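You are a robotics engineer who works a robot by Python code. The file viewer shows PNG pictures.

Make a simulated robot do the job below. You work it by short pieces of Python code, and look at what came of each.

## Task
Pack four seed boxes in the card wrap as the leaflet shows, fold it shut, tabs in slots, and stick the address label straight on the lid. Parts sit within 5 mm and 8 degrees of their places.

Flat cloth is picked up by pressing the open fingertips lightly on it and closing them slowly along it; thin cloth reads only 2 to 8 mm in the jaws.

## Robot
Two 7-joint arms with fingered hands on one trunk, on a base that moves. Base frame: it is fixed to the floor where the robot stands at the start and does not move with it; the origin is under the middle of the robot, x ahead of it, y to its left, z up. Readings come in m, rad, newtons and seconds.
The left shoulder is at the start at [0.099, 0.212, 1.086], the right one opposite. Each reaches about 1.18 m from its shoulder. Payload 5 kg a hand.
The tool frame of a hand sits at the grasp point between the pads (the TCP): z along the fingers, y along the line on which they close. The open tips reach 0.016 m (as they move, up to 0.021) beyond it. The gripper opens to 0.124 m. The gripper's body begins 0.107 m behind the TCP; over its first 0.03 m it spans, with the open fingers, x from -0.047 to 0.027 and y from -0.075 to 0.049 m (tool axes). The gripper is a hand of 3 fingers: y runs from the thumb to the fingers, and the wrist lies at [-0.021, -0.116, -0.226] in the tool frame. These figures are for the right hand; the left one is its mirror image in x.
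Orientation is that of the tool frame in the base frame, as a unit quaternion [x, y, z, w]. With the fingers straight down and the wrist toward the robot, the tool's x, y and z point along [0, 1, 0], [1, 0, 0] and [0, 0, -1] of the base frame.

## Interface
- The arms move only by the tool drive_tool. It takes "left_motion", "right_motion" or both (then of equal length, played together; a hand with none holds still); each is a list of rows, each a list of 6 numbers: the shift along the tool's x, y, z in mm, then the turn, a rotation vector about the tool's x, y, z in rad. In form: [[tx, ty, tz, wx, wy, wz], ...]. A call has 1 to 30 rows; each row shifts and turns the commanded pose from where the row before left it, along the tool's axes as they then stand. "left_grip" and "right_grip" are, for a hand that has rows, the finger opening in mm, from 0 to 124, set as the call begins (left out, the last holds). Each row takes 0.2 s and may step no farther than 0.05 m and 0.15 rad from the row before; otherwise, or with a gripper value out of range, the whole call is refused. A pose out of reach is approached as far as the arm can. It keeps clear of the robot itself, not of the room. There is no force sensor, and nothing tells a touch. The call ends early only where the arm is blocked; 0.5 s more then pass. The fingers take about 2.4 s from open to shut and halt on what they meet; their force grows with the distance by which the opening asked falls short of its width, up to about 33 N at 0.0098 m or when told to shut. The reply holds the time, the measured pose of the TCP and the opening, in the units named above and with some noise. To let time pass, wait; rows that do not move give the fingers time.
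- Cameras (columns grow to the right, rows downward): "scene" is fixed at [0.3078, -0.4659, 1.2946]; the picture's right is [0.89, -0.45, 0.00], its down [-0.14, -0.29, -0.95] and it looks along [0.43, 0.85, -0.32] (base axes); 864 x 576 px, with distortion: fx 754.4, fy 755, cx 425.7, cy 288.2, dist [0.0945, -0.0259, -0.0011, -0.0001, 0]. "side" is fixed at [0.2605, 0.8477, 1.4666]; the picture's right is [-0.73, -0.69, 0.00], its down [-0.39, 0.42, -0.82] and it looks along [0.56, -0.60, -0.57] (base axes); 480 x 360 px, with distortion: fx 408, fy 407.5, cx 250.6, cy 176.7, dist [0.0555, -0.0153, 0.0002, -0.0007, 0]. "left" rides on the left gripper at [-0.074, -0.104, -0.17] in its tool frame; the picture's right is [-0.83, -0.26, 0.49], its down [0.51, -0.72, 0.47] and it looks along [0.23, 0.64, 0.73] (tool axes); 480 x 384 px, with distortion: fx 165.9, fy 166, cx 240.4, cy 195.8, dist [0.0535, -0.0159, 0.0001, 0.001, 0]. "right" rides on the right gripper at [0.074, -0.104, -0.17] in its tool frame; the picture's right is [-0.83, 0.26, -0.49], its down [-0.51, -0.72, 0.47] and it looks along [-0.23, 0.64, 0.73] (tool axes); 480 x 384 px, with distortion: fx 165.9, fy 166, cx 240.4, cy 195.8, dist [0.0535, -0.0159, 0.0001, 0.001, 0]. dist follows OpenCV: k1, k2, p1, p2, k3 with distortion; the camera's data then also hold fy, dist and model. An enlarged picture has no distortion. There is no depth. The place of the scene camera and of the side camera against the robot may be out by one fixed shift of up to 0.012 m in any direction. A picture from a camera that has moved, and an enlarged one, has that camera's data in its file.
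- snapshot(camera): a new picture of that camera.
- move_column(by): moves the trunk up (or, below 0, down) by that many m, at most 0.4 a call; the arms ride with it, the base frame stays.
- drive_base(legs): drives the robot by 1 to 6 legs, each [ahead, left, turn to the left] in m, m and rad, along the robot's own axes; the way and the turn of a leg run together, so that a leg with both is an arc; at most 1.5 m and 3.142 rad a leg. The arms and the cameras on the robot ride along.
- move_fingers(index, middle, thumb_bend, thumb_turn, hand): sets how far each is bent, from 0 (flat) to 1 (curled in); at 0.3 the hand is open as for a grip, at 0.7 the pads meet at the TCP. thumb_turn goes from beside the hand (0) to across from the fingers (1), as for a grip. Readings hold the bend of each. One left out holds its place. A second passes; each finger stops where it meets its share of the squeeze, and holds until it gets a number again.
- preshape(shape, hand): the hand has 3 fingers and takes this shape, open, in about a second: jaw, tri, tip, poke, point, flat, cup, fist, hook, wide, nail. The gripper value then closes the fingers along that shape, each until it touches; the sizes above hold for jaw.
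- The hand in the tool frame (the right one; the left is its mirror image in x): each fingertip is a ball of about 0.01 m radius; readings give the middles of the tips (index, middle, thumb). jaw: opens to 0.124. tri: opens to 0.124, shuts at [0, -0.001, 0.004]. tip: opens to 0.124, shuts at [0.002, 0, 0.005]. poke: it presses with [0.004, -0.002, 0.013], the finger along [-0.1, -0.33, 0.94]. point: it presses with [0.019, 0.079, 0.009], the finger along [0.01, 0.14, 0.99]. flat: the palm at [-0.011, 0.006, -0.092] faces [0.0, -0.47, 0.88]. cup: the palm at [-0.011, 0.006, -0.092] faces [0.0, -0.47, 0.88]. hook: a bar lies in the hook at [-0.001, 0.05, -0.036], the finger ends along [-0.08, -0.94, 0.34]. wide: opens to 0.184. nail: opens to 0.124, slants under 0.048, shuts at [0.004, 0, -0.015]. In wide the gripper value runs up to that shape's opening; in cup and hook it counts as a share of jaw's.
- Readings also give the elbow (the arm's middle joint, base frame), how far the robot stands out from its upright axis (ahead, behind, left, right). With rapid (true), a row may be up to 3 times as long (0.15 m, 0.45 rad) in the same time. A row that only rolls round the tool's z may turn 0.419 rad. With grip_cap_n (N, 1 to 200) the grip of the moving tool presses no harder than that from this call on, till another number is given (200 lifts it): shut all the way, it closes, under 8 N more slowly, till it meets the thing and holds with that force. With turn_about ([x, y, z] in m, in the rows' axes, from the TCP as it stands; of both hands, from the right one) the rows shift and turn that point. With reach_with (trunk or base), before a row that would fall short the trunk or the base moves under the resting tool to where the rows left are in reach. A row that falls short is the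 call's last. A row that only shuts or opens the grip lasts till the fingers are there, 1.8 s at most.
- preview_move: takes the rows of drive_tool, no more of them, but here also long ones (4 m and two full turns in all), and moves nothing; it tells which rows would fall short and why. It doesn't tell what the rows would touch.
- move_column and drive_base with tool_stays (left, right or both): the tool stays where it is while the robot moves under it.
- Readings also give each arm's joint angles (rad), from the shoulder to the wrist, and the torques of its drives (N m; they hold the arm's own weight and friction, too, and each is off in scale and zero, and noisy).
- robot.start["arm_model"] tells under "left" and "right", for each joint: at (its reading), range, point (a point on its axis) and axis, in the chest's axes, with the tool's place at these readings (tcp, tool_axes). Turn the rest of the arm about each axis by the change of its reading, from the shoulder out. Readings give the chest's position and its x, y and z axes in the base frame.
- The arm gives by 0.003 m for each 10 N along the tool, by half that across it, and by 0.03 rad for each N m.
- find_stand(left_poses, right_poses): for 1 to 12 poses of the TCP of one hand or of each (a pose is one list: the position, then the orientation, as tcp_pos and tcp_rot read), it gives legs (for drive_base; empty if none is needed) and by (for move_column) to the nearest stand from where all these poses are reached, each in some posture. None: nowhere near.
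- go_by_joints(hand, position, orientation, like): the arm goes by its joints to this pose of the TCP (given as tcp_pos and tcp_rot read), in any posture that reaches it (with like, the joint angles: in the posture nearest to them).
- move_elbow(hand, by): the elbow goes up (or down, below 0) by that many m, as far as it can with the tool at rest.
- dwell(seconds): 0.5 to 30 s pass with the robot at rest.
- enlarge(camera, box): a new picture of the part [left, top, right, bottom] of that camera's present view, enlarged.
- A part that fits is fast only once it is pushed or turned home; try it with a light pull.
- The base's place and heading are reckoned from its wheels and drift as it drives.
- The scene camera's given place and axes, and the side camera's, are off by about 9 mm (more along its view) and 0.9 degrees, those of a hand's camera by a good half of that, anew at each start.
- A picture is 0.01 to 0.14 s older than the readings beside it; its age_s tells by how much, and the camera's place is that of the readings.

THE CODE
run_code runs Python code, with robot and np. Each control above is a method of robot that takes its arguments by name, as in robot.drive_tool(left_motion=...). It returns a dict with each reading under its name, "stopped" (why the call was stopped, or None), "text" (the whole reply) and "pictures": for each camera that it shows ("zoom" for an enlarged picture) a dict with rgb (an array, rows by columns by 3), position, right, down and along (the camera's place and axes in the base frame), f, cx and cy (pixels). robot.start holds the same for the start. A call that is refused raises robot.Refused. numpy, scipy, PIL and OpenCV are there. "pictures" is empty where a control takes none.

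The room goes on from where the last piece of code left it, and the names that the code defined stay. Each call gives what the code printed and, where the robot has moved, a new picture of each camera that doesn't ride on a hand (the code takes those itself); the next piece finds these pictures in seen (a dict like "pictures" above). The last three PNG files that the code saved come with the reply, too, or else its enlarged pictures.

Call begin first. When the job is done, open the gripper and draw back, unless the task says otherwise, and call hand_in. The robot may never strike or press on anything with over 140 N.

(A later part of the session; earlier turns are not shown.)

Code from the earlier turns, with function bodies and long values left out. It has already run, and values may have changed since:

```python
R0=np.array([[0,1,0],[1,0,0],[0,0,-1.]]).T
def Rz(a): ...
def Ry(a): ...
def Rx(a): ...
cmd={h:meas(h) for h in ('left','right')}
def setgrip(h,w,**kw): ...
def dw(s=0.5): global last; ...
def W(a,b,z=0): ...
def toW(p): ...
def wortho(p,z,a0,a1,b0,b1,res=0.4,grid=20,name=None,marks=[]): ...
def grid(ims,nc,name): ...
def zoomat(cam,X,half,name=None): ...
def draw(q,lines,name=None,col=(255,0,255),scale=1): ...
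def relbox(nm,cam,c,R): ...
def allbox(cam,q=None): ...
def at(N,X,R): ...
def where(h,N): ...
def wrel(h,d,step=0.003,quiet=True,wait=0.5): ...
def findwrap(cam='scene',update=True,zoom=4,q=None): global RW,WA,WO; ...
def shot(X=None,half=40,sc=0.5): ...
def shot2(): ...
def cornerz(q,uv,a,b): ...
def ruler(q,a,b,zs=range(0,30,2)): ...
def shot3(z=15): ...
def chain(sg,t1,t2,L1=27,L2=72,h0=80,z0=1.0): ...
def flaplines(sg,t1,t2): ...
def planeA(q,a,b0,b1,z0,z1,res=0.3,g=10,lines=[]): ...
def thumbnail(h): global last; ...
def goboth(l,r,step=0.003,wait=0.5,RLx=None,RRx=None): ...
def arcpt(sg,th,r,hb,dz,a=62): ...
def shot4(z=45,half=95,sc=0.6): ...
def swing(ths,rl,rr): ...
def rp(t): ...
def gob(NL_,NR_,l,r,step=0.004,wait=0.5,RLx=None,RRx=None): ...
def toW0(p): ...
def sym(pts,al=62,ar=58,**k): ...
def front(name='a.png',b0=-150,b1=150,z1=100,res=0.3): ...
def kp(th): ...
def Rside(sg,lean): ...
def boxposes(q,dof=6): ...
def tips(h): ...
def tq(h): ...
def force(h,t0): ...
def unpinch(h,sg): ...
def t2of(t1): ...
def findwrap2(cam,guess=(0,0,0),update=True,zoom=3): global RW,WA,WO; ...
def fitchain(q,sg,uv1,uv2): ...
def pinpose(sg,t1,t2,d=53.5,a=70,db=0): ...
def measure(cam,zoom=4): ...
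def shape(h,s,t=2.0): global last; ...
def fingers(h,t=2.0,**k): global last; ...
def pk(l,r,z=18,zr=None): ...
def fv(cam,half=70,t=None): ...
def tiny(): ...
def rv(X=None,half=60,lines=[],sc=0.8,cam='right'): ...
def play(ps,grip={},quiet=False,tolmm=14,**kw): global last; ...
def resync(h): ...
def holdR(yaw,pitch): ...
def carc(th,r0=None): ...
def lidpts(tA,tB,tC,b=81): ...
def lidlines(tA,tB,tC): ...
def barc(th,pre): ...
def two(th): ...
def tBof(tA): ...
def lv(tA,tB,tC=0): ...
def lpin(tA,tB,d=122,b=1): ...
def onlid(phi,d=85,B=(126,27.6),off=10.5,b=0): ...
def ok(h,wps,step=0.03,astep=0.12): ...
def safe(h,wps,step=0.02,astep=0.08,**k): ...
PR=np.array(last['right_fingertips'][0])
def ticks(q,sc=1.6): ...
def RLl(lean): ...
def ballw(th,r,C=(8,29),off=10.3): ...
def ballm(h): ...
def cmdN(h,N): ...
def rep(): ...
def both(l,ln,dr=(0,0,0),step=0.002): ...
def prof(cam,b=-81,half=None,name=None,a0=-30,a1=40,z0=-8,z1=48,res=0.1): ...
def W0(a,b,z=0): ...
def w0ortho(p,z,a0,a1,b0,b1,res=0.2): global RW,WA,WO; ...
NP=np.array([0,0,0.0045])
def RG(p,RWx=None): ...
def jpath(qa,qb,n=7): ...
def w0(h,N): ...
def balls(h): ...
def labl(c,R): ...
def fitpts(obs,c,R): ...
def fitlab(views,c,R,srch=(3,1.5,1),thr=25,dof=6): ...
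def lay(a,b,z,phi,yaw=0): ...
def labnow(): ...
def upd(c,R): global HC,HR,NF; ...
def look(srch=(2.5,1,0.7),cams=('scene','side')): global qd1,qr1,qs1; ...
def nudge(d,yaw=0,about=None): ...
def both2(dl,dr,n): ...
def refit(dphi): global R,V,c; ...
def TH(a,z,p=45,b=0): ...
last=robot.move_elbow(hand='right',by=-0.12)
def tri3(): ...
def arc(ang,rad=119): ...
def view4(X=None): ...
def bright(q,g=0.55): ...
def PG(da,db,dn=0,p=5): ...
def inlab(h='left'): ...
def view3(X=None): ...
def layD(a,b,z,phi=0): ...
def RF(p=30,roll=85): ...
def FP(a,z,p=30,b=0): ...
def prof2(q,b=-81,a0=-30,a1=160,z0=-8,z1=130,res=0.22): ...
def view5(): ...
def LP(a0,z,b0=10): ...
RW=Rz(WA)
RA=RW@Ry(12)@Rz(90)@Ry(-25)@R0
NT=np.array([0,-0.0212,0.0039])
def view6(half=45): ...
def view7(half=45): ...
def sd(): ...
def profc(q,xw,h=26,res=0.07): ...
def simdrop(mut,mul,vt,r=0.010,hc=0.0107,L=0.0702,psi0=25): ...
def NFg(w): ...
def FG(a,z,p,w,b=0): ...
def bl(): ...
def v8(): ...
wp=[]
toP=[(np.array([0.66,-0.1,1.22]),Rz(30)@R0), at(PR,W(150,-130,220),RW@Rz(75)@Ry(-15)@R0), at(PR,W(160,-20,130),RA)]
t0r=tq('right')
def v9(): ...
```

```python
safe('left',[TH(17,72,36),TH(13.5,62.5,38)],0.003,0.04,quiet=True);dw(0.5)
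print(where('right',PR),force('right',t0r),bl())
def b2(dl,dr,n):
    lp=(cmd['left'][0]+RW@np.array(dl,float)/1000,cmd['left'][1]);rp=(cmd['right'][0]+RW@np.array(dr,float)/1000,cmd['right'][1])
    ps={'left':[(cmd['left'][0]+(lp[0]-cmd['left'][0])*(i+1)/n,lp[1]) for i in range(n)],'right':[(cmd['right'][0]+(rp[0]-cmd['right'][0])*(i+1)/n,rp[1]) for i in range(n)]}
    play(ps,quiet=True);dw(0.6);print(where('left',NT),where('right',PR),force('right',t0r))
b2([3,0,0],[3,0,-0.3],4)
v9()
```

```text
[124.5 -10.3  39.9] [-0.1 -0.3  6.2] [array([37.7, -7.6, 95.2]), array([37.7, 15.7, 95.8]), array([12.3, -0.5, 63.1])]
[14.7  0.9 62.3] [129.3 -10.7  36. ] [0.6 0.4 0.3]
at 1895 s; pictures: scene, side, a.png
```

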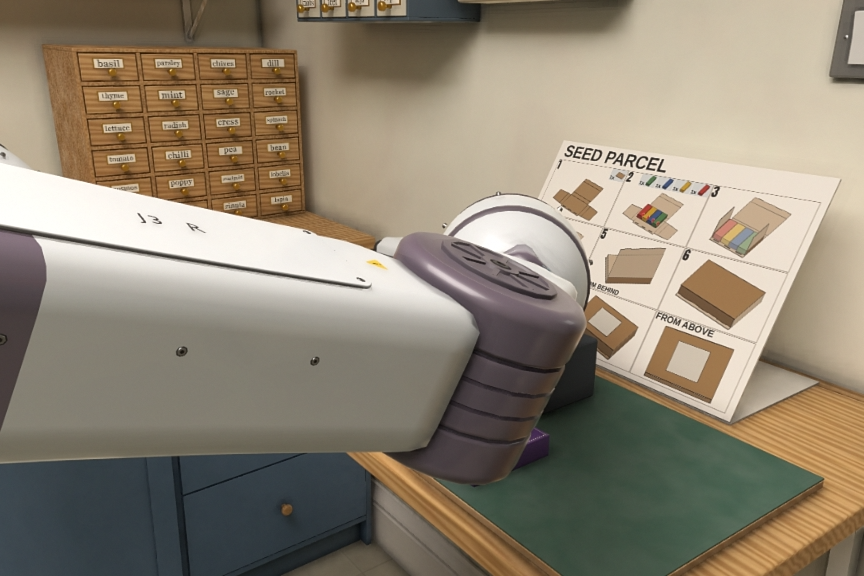

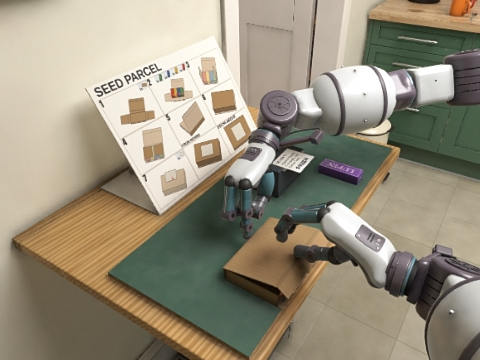

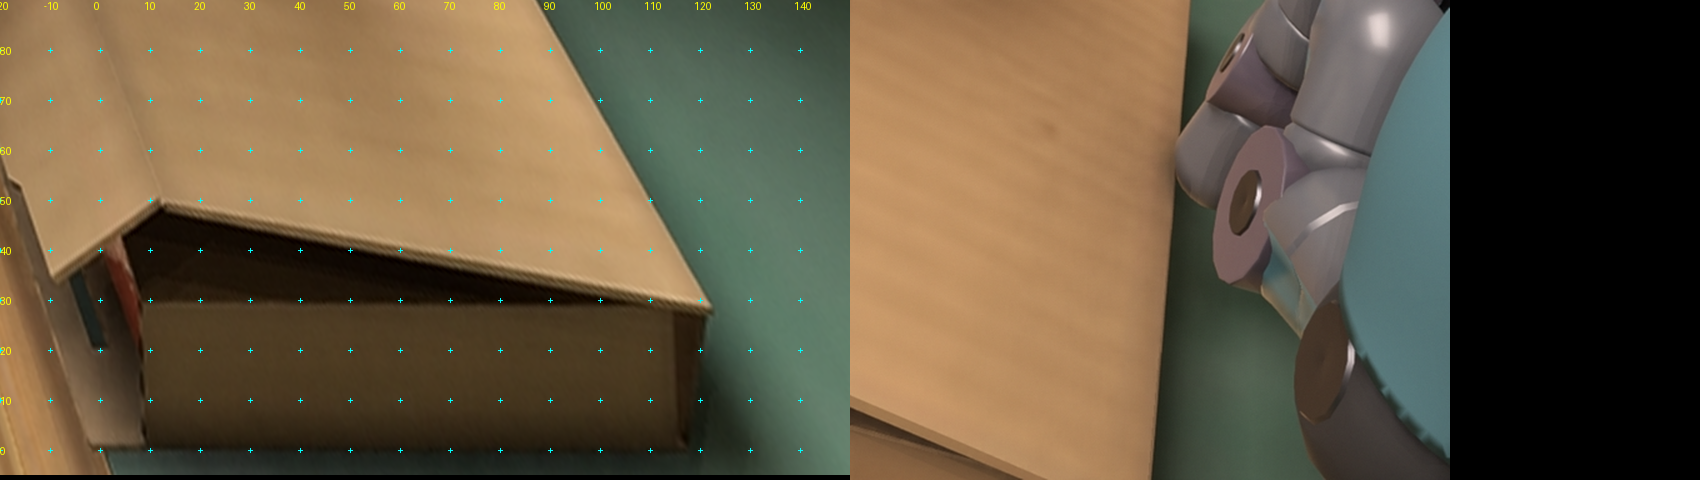

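```python
wrel('right',[0,0,8]);w_=where('right',PR);wrel('right',[121.3-w_[0],0,-1.5]);print(where('right',PR));t0r=tq('right')
for i in range(7):
    wrel('right',[0,0,-1.1],wait=0.5);f=force('right',t0r);print(where('right',PR),f)
    if f[2]>5: break
b2([1,0,0],[2.5,0,-0.5],4)
v9()
```

```text
[121.1 -10.8  44.7]
[122.3 -12.6  43.3] [0.6 1.  0.1]
[120.9 -12.4  42.8] [ 1.4  1.2 -1.1]
[121.5 -12.2  42.1] [ 0.9  1.2 -0.8]
[120.3 -12.4  41. ] [1.4 2.  2.2]
[120.2 -12.4  40.7] [0.4 0.  3.7]
[120.4 -12.1  39.2] [1.3 1.9 6.9]
[14.9 -0.1 63.8] [122.5 -11.1  39.4] [2.6 2.2 4.9]
at 1906 s; pictures: scene, side, a.png
```

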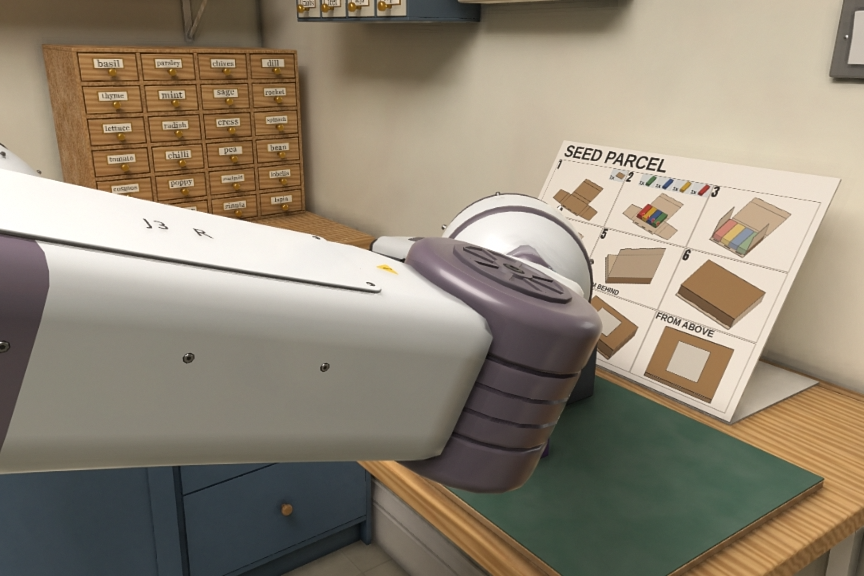

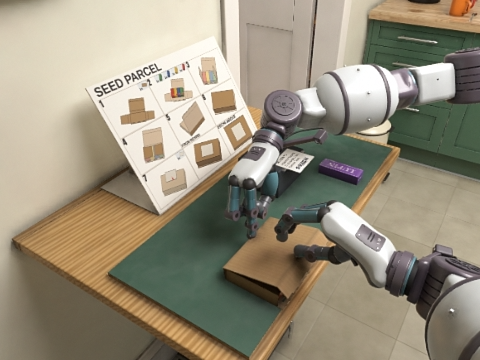

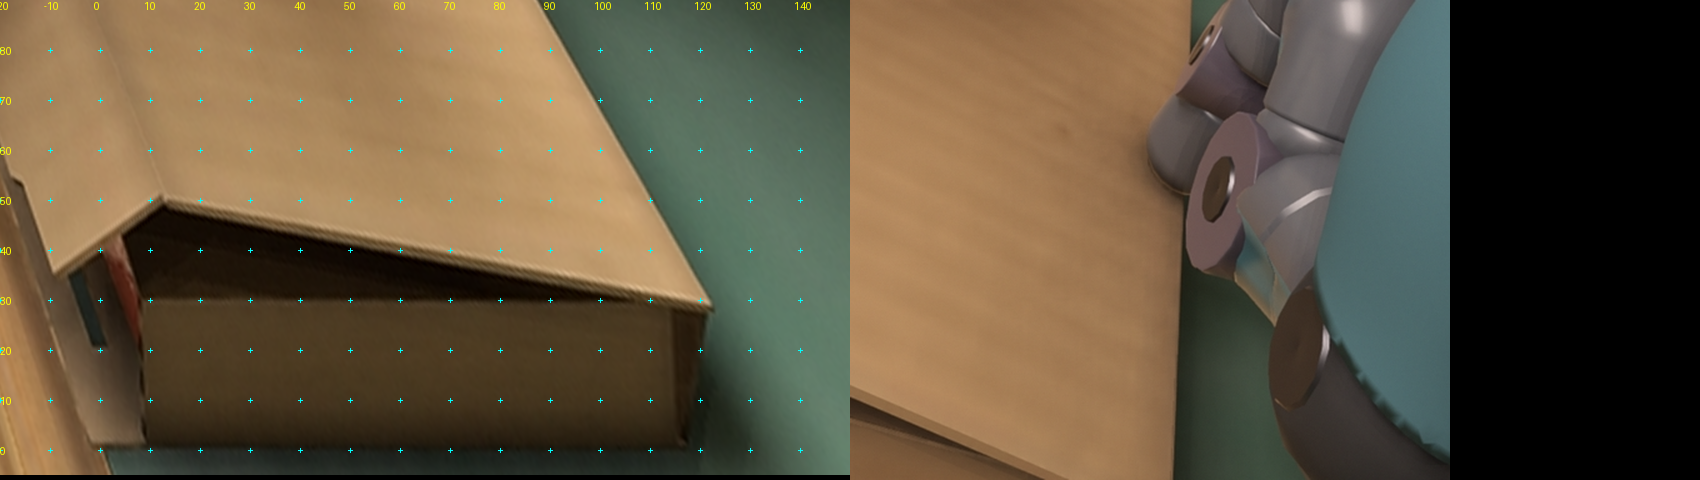

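```python
park=[at(PR,W(135,-12,80),RA),at(PR,W(160,-20,130),RA),at(PR,W(150,-130,220),RW@Rz(75)@Ry(-15)@R0),(np.array([0.66,-0.1,1.22]),Rz(30)@R0),(np.array([0.62,-0.37,1.2]),Rz(10)@R0)]
wrel('right',[0,0,10],step=0.002)
safe('right',park,0.025,0.1,quiet=True);resync('right')
safe('left',[TH(19,80,34),TH(30,100,28),TH(36,118,24)],0.004,0.04,quiet=True);dw(0.8)
print(bl());v8()
```

```text
resync right [ 0.1 -0.4  1.6]
[array([ 54.4,  -7.2, 154. ]), array([ 54.5,  16.1, 154.6]), array([ 36.7,   0.6, 117. ])]
at 1922 s; pictures: scene, side, a.png
```

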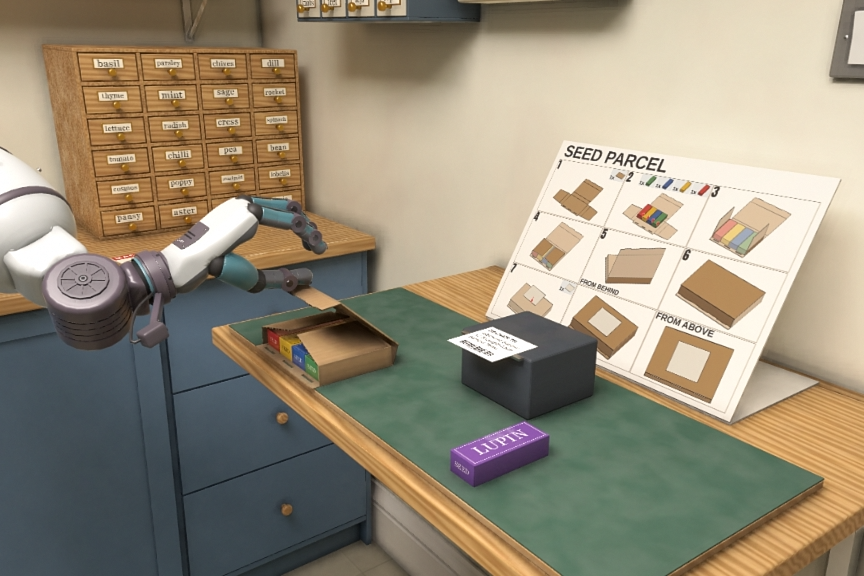

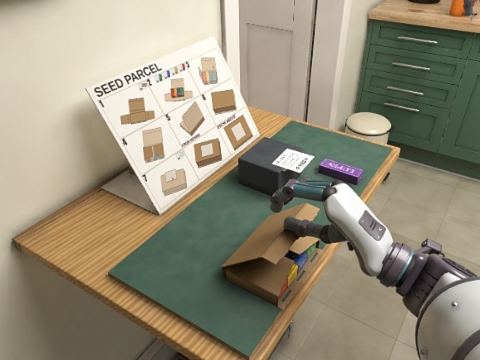

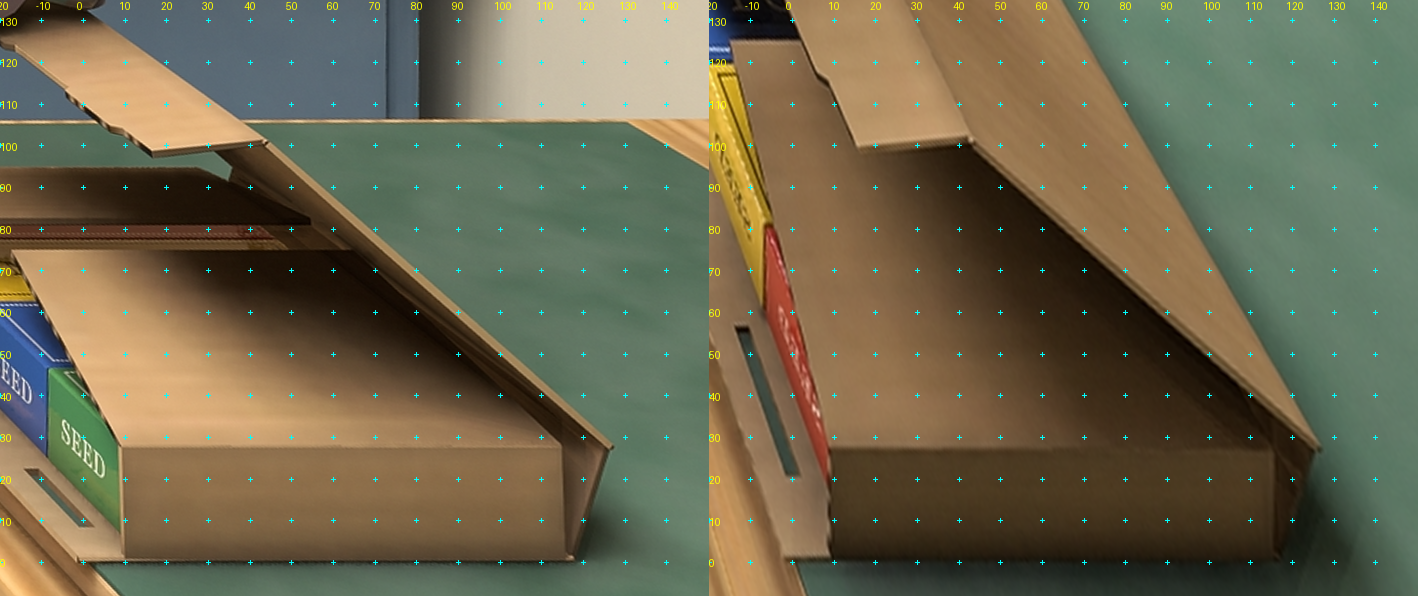

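```python
safe('left',[TH(10,124,24),TH(-15,120,22),TH(-25,90,15)],0.008,0.05,quiet=True)
setgrip('left',30,quiet=True)
def PP(a,z,p,b=0): return at(NP,W(a,b,z),RG(p,RW))
safe('left',[PP(-15,100,10),PP(30,100,10)],0.006,0.05,quiet=True);dw(0.5)
print(where('left',NP),bl())
grid([draw(zoomat('scene',W(40,0,85),75),[],scale=0.9),draw(zoomat('side',W(40,0,85),50),[],scale=1.4)],2,'a.png')
```

```text
[29.4  0.5 99.1] [array([ 34.3,  -7.5, 122.5]), array([ 33.9,  16.7, 124.1]), array([24.1,  0.7, 73.6])]
at 1929 s; pictures: scene, side, a.png
```

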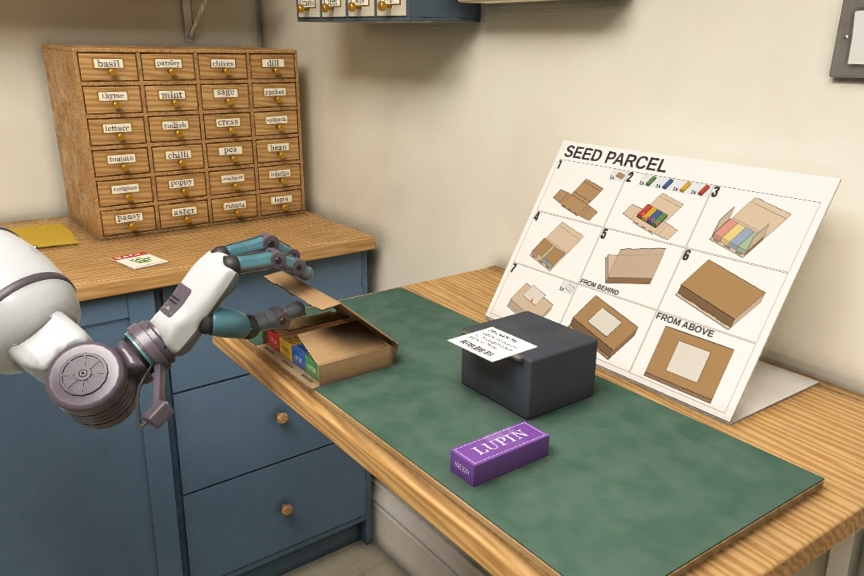

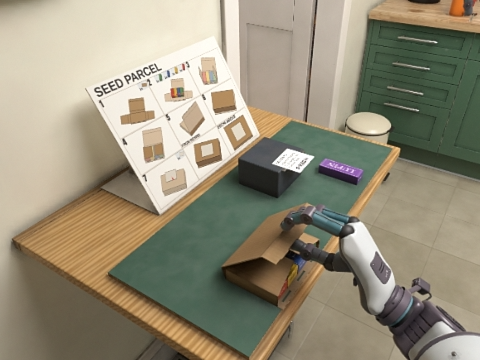

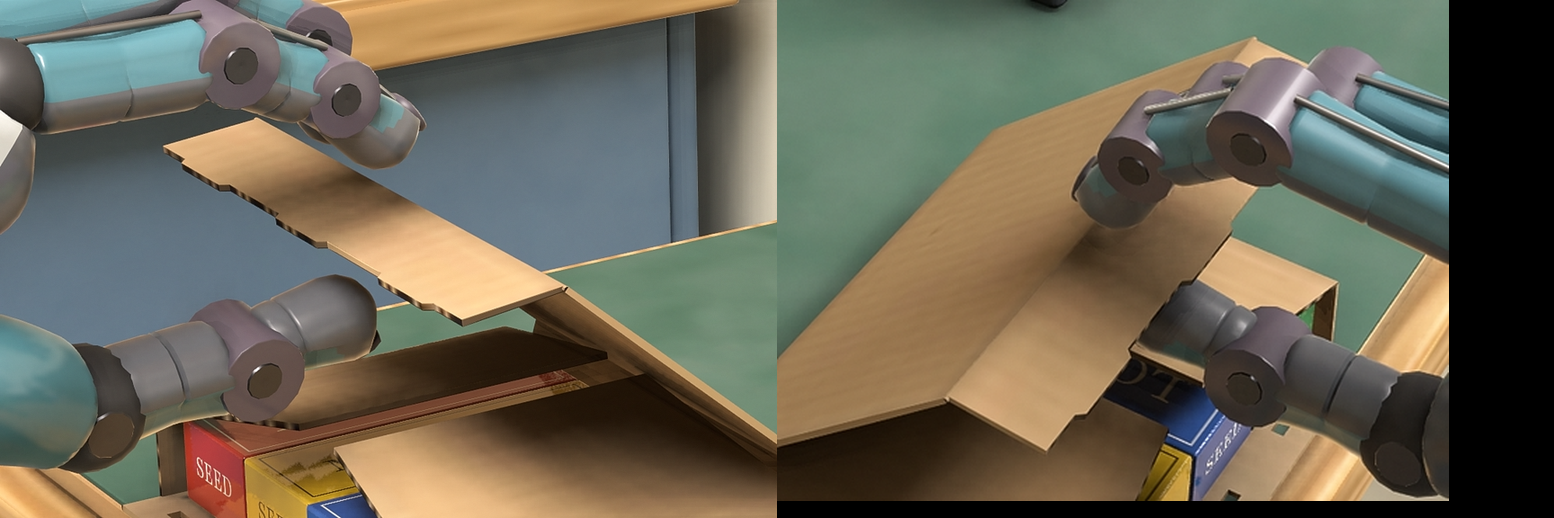

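```python
setgrip('left',0,quiet=True,grip_cap_n=18);dw(1)
print(where('left',NP),last['left_gripper_width'])
def Cpos(al,th,A=117.3):
    al=np.radians(al);th=np.radians(th);B=np.array([A+28*np.cos(al),1.2+28*np.sin(al)]);return B+111*np.array([-np.cos(th),np.sin(th)])
def PC(al,th,p,A=117.3,d=13):
    C=Cpos(al,th,A);q=np.radians(p-3);return PP(C[0]-d*np.cos(q),C[1]+d*np.sin(q)-1,p)
safe('left',[PC(68,46,13),PC(64,51,16),PC(58,55,20)],0.004,0.03,quiet=True);dw(0.5)
print(where('left',NP),Cpos(58,55));v8()
```

```text
[29.3  0.3 99.3] 0.0
[ 54.3  -0.3 119.9] [ 68.4708 115.8712]
at 1934 s; pictures: scene, side, a.png
```

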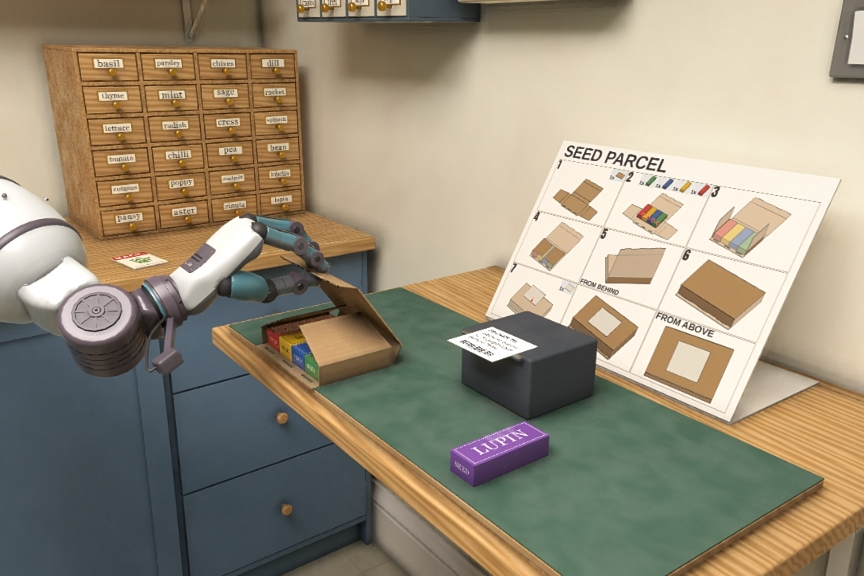

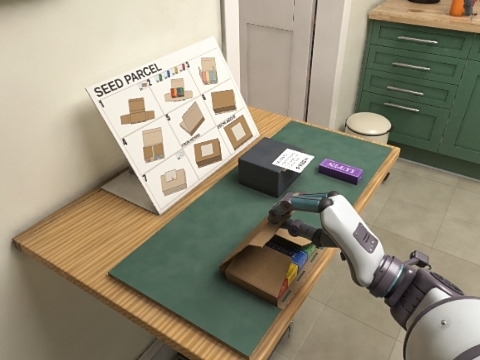

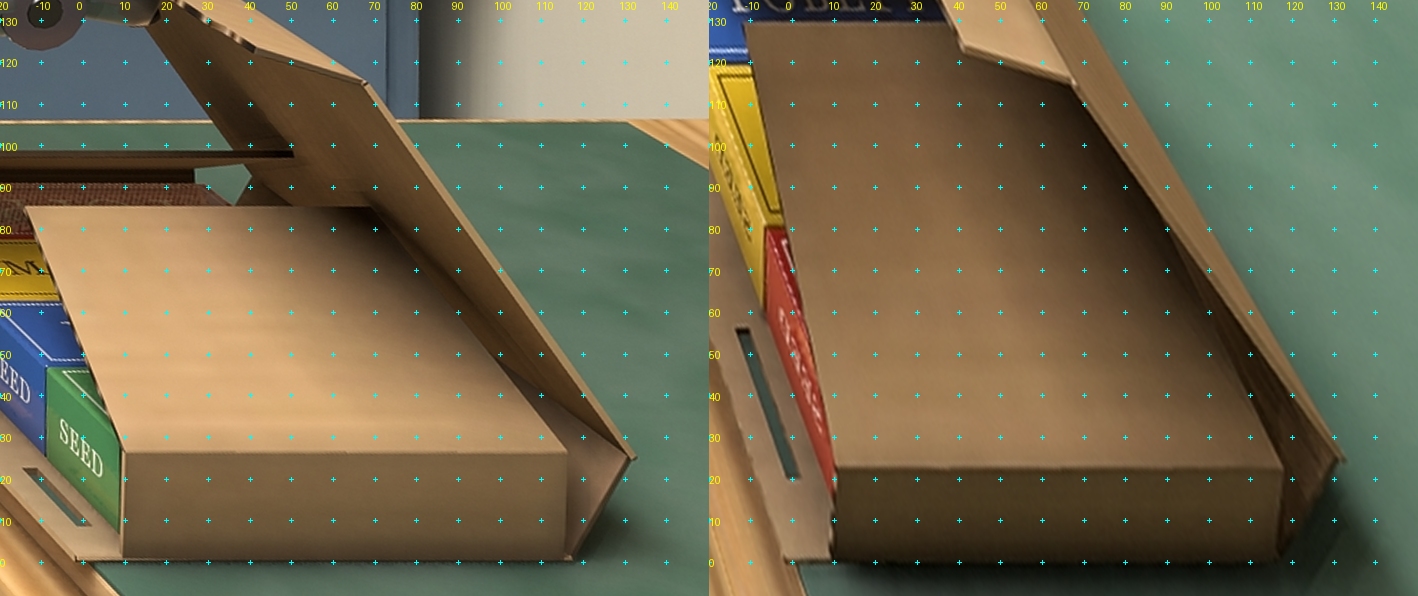

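```python
safe('left',[PC(50,54.5,20),PC(42,54,20),PC(33,53,20)],0.002,0.03,quiet=True);dw(0.5)
print(where('left',NP),Cpos(33,53));v8()
```

```text
[ 60.8   0.5 110.1] [ 73.9813 105.0984]
at 1936 s; pictures: scene, side, a.png
```

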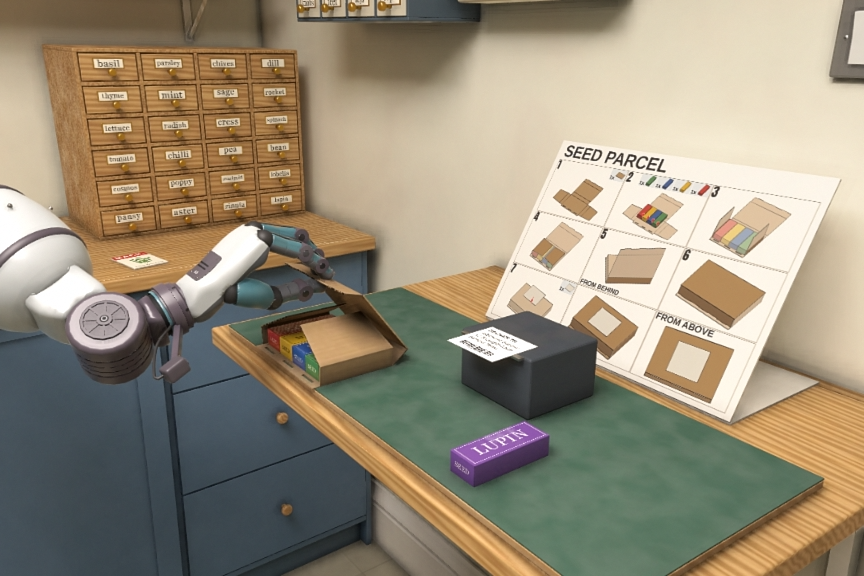

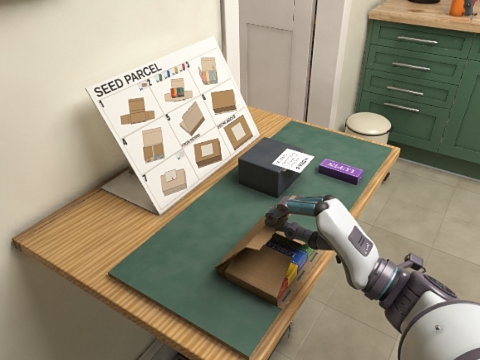

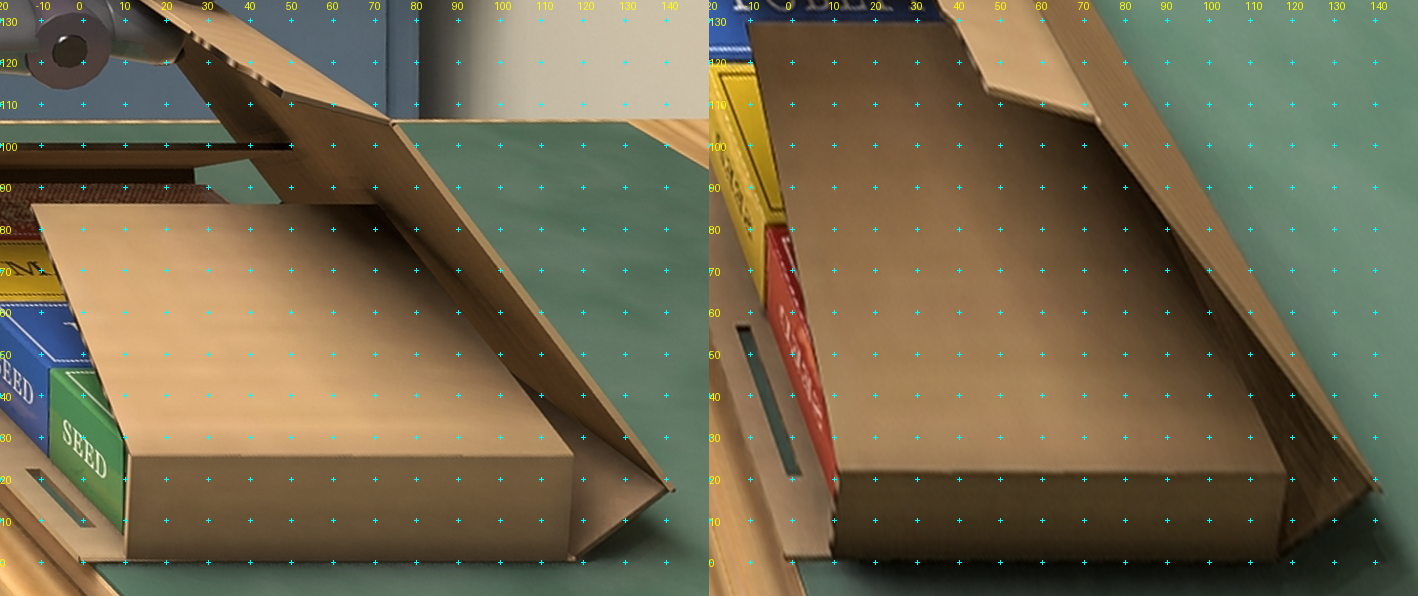

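```python
safe('left',[PC(30,49,18),PC(27,45,16),PC(26,43,15)],0.002,0.03,quiet=True);dw(0.5)
print(where('left',NP),Cpos(26,43));v8()
```

```text
[46.8  0.1 92.1] [61.286  89.1762]
at 1940 s; pictures: scene, side, a.png
```

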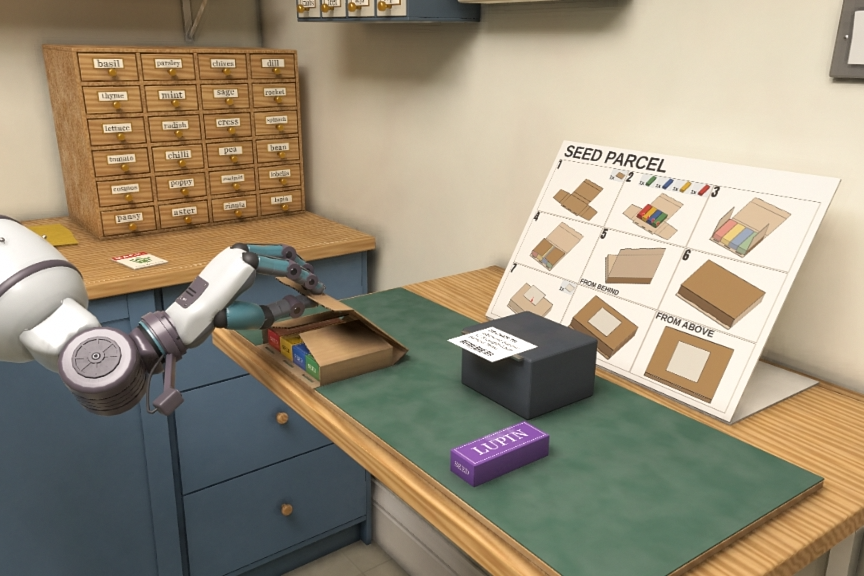

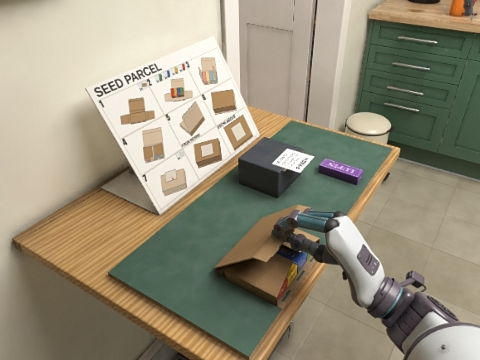

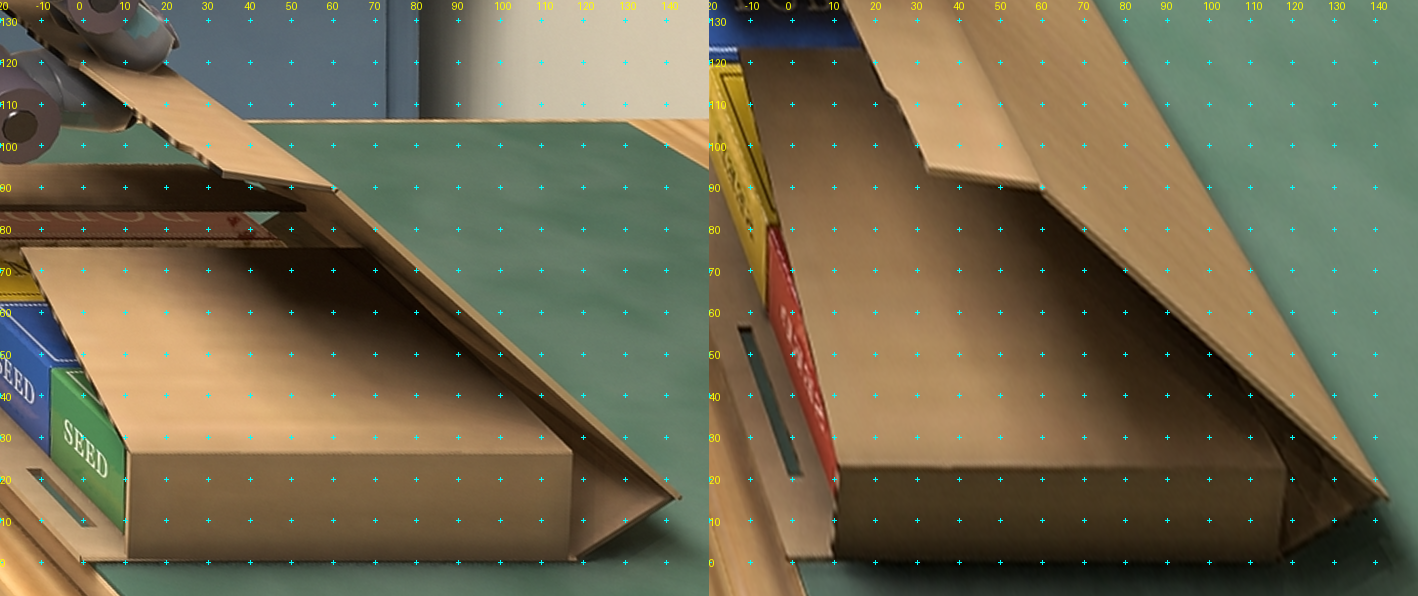

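```python
safe('left',[PC(30,37.5,16),PC(36,32,17),PC(46,26,18),PC(57,21,20)],0.002,0.03,quiet=True);dw(0.5)
print(where('left',NP),Cpos(57,21));v8()
```

```text
[15.1  1.6 67.4] [28.9225 64.4616]
at 1945 s; pictures: scene, side, a.png
```

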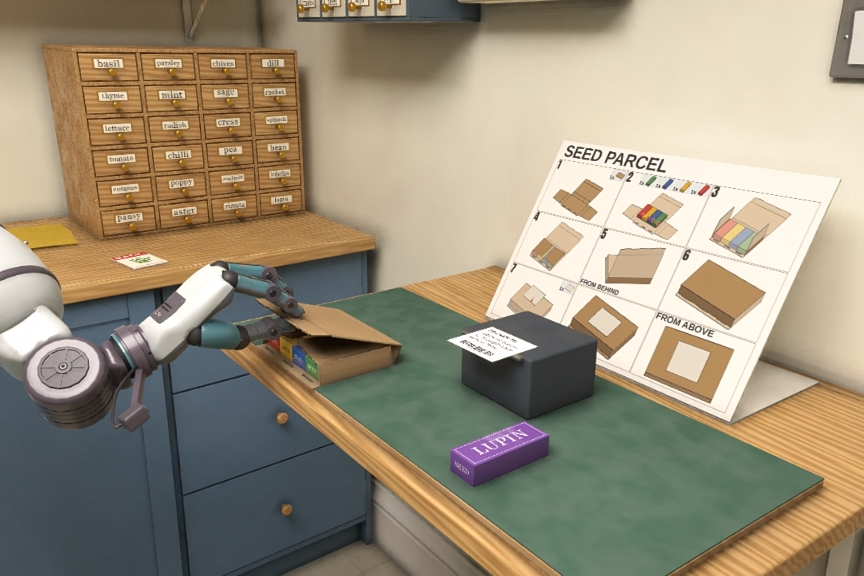

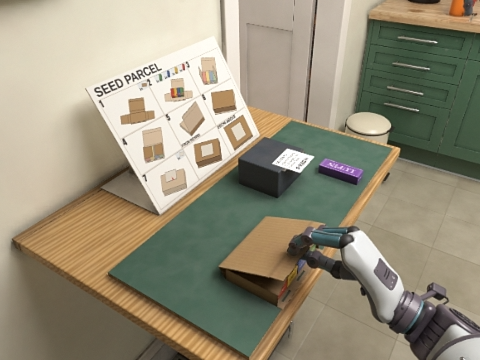

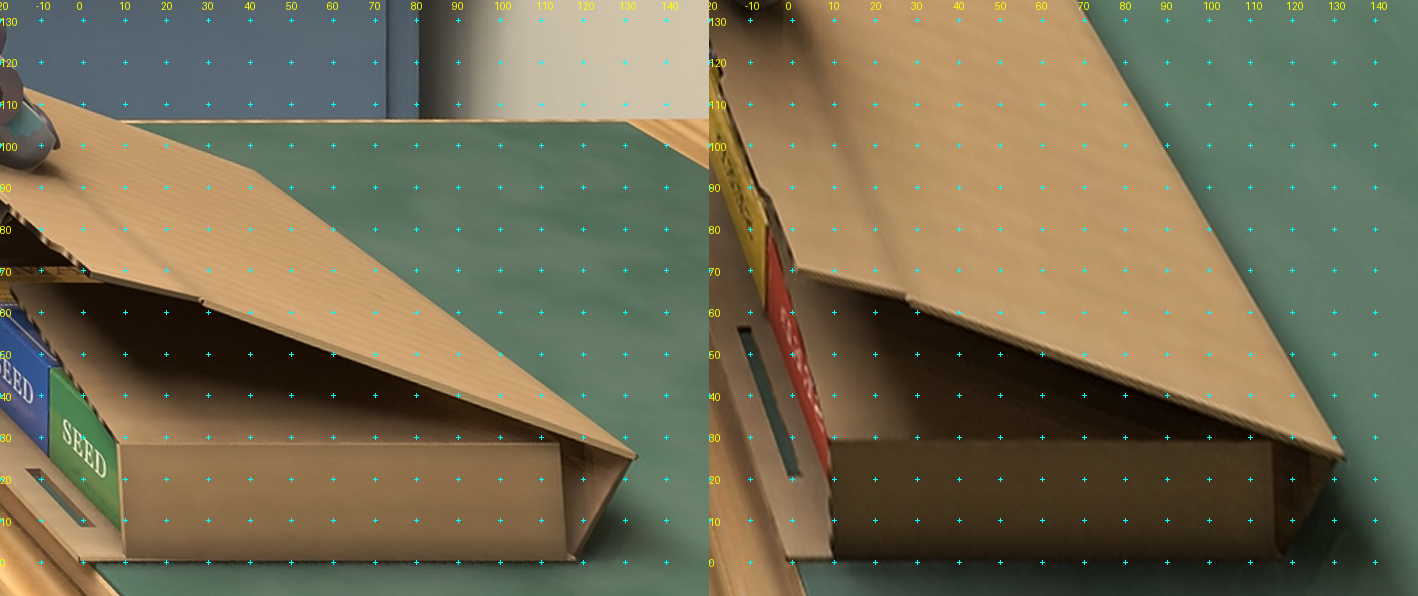

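```python
safe('left',[PC(68,17,18),PC(78,13.5,16)],0.002,0.03,quiet=True);dw(0.5)
print(where('left',NP),Cpos(78,13.5))
def v10():
    qs=zoomat('scene',W(55,-81,35),105); qd=zoomat('side',W(55,81,35),70)
    grid([prof2(qs,-81,a0=-30,a1=140,z0=-5,z1=80,res=0.2),prof2(qd,81,a0=-30,a1=140,z0=-5,z1=80,res=0.2)],2,'a.png')
v10()
```

```text
[ 1.3  1.1 57.5] [15.1885 54.5006]
at 1947 s; pictures: scene, side, a.png
```

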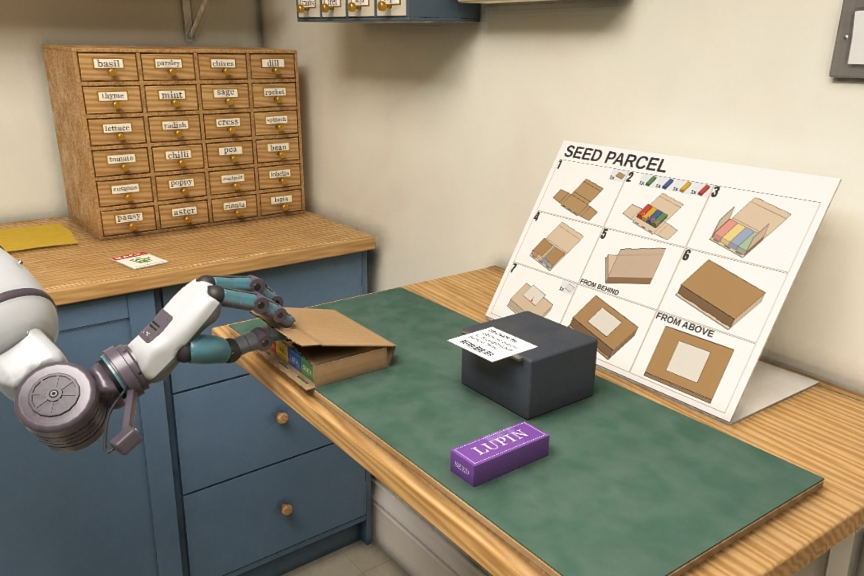

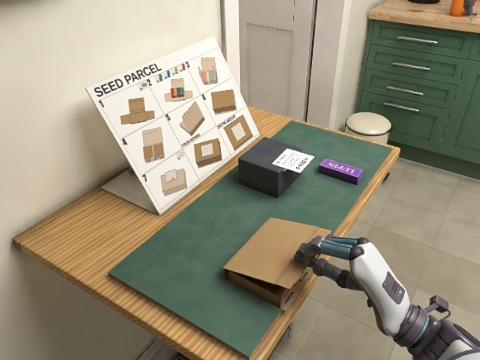

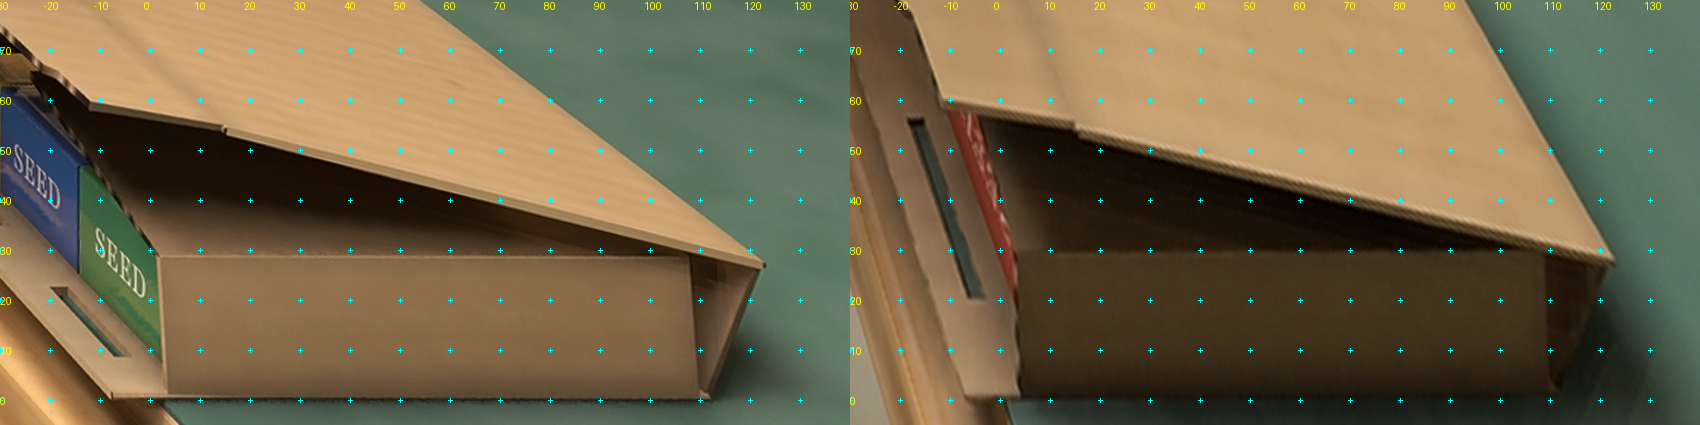

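```python
safe('left',[PC(60,22,16,A=111.5),PC(54,30,16,A=111.5),PC(50,37,16,A=111.5)],0.003,0.03,quiet=True);dw(0.5)
setgrip('left',40,quiet=True,grip_cap_n=25);dw(1.2)
print(where('left',NP),bl());v8()
```

```text
[28.5 -0.3 91.7] [array([ 36.7,  -9.4, 120.4]), array([ 37. ,  15.5, 120.6]), array([18. ,  0.2, 63.1])]
at 1954 s; pictures: scene, side, a.png
```

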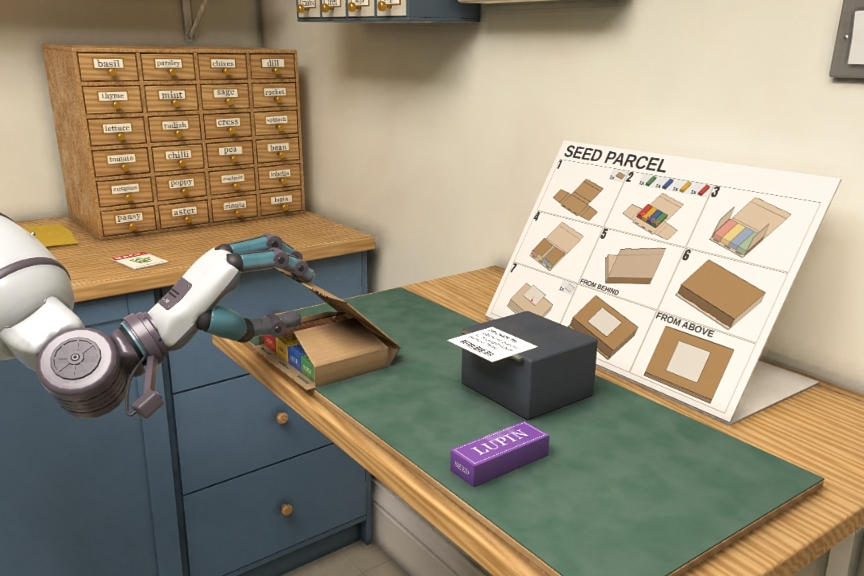

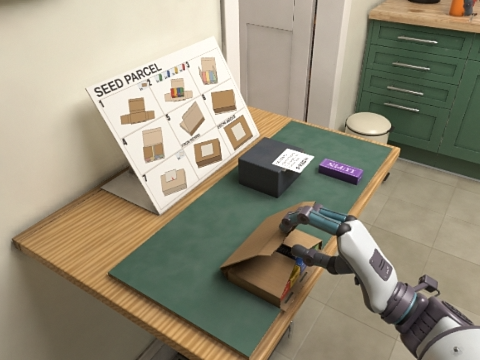

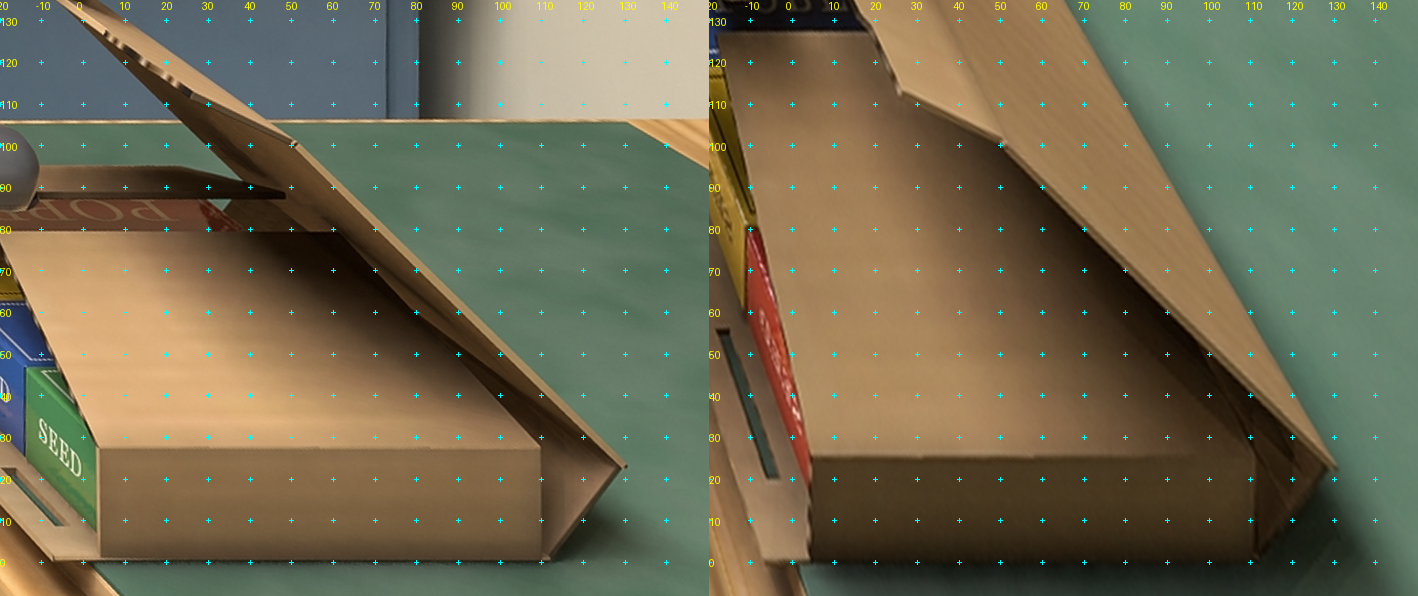

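```python
def tipsat(pose,w):
    p,T=pose;L=[np.array([-0.0085,0.010+w/2000,0.0045]),np.array([0.0163,0.010+w/2000,0.0045]),np.array([0,-0.0107-w/2000,0.003])]
    return [toW(p+T@l).round(1) for l in L],toW(p+T@np.array([0.021,-0.116,-0.226])).round(0),toW(p+T@np.array([-0.074,-0.104,-0.17])).round(0)
def LW_(a,z,b=0,roll=84,pit=15): return at(NP,W(a,b,z),RW@Ry(pit)@Rx(roll)@Ry(-90)@R0)
for w in (60,80,100): print(w,tipsat(LW_(-20,8),w))
print(toW0(W(0,0,0)),toW(W0(0,0,0)))
wp=[PP(-20,95,16),PP(-50,95,16),LW_(-60,80,roll=40),LW_(-60,50),LW_(-30,10)]
print(ok('left',wp,0.02,0.08))
qs=zoomat('side',W(-10,0,0),80)
wortho(qs,-8.5,-60,30,-120,120,0.25,10).save('a.png')
```

```text
60 ([array([-21.1, -40.7,   3.9]), array([-14.7, -38.1,  27.7]), array([-22.5,  40.5,   4.3])], array([-240.,  118.,   76.]), array([-210.,   96.,  -28.]))
80 ([array([-20.8, -50.6,   4.9]), array([-14.5, -48. ,  28.7]), array([-22.8,  50.4,   3.3])], array([-240.,  118.,   76.]), array([-210.,   96.,  -28.]))
100 ([array([-20.6, -60.6,   5.9]), array([-14.2, -58. ,  29.7]), array([-23.1,  60.4,   2.3])], array([-240.,  118.,   76.]), array([-210.,   96.,  -28.]))
[-7.7  8.8  0. ] [ 7.7689 -8.7393  0.    ]
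every row is in reach
at 1954 s; pictures: scene, side, a.png
```

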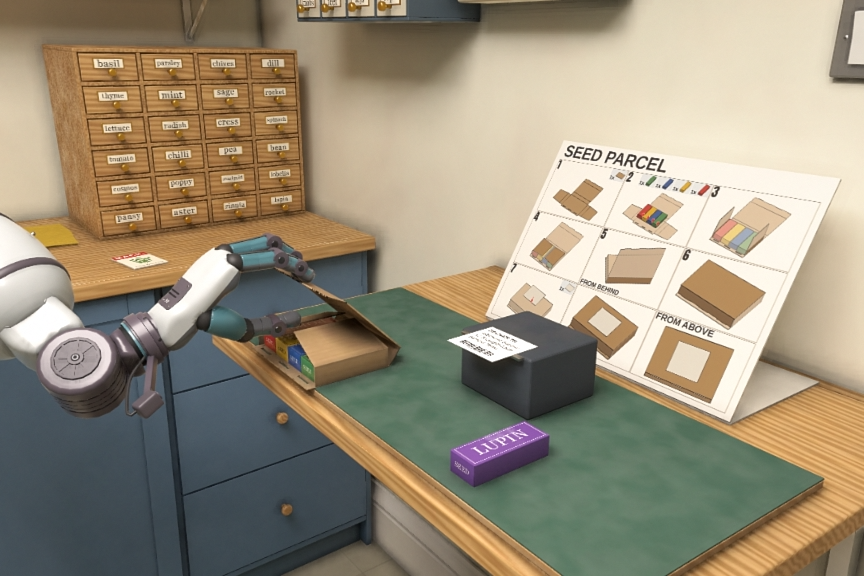

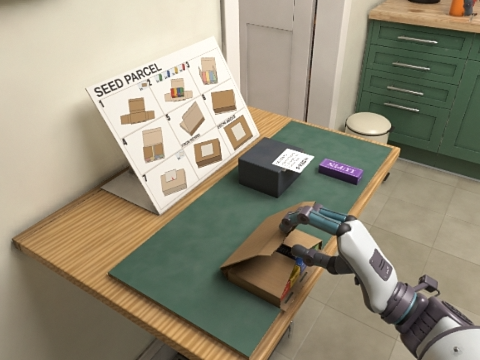

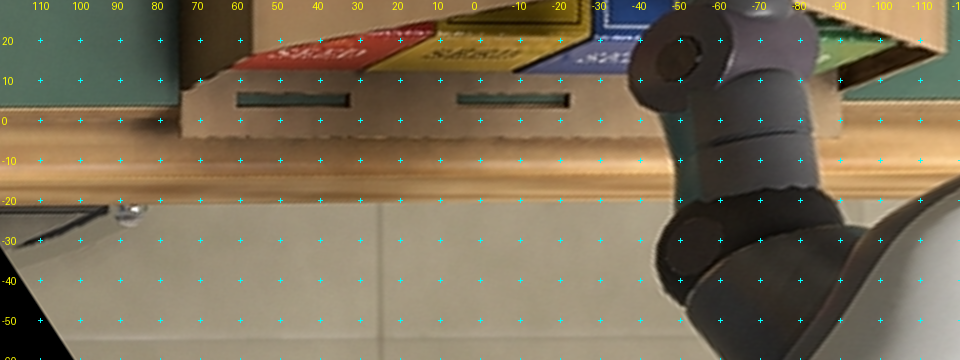

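```python
safe('left',[PP(22,98,16),PP(-5,105,16),PP(-50,100,16)],0.008,0.05,quiet=True)
setgrip('left',80,quiet=True)
safe('left',[LW_(-60,80,roll=40),LW_(-60,50),LW_(-40,10)],0.015,0.07,quiet=True);dw(0.5);resync('left')
safe('left',[LW_(-28,5.5)],0.004,0.05,quiet=True);dw(0.5);print(bl())
safe('left',[LW_(-13,5.5)],0.002,0.05,quiet=True);dw(0.5);print(bl())
qs=zoomat('scene',W(60,-81,55),115); qd=zoomat('side',W(55,81,55),75)
grid([prof2(qs,-81,a0=-30,a1=150,z1=125,res=0.24),prof2(qd,81,a0=-30,a1=150,z1=125,res=0.24)],2,'a.png')
```

```text
resync left [-1.8 -1.1 -0.4]
[array([-27.4, -51.4,   3. ]), array([-21.2, -48.7,  26.9]), array([-29.6,  49.3,   2.2])]
[array([-12.6, -52.9,   2.1]), array([ -6.4, -50.2,  25.9]), array([-14.9,  49. ,   0.6])]
at 1969 s; pictures: scene, side, a.png
```

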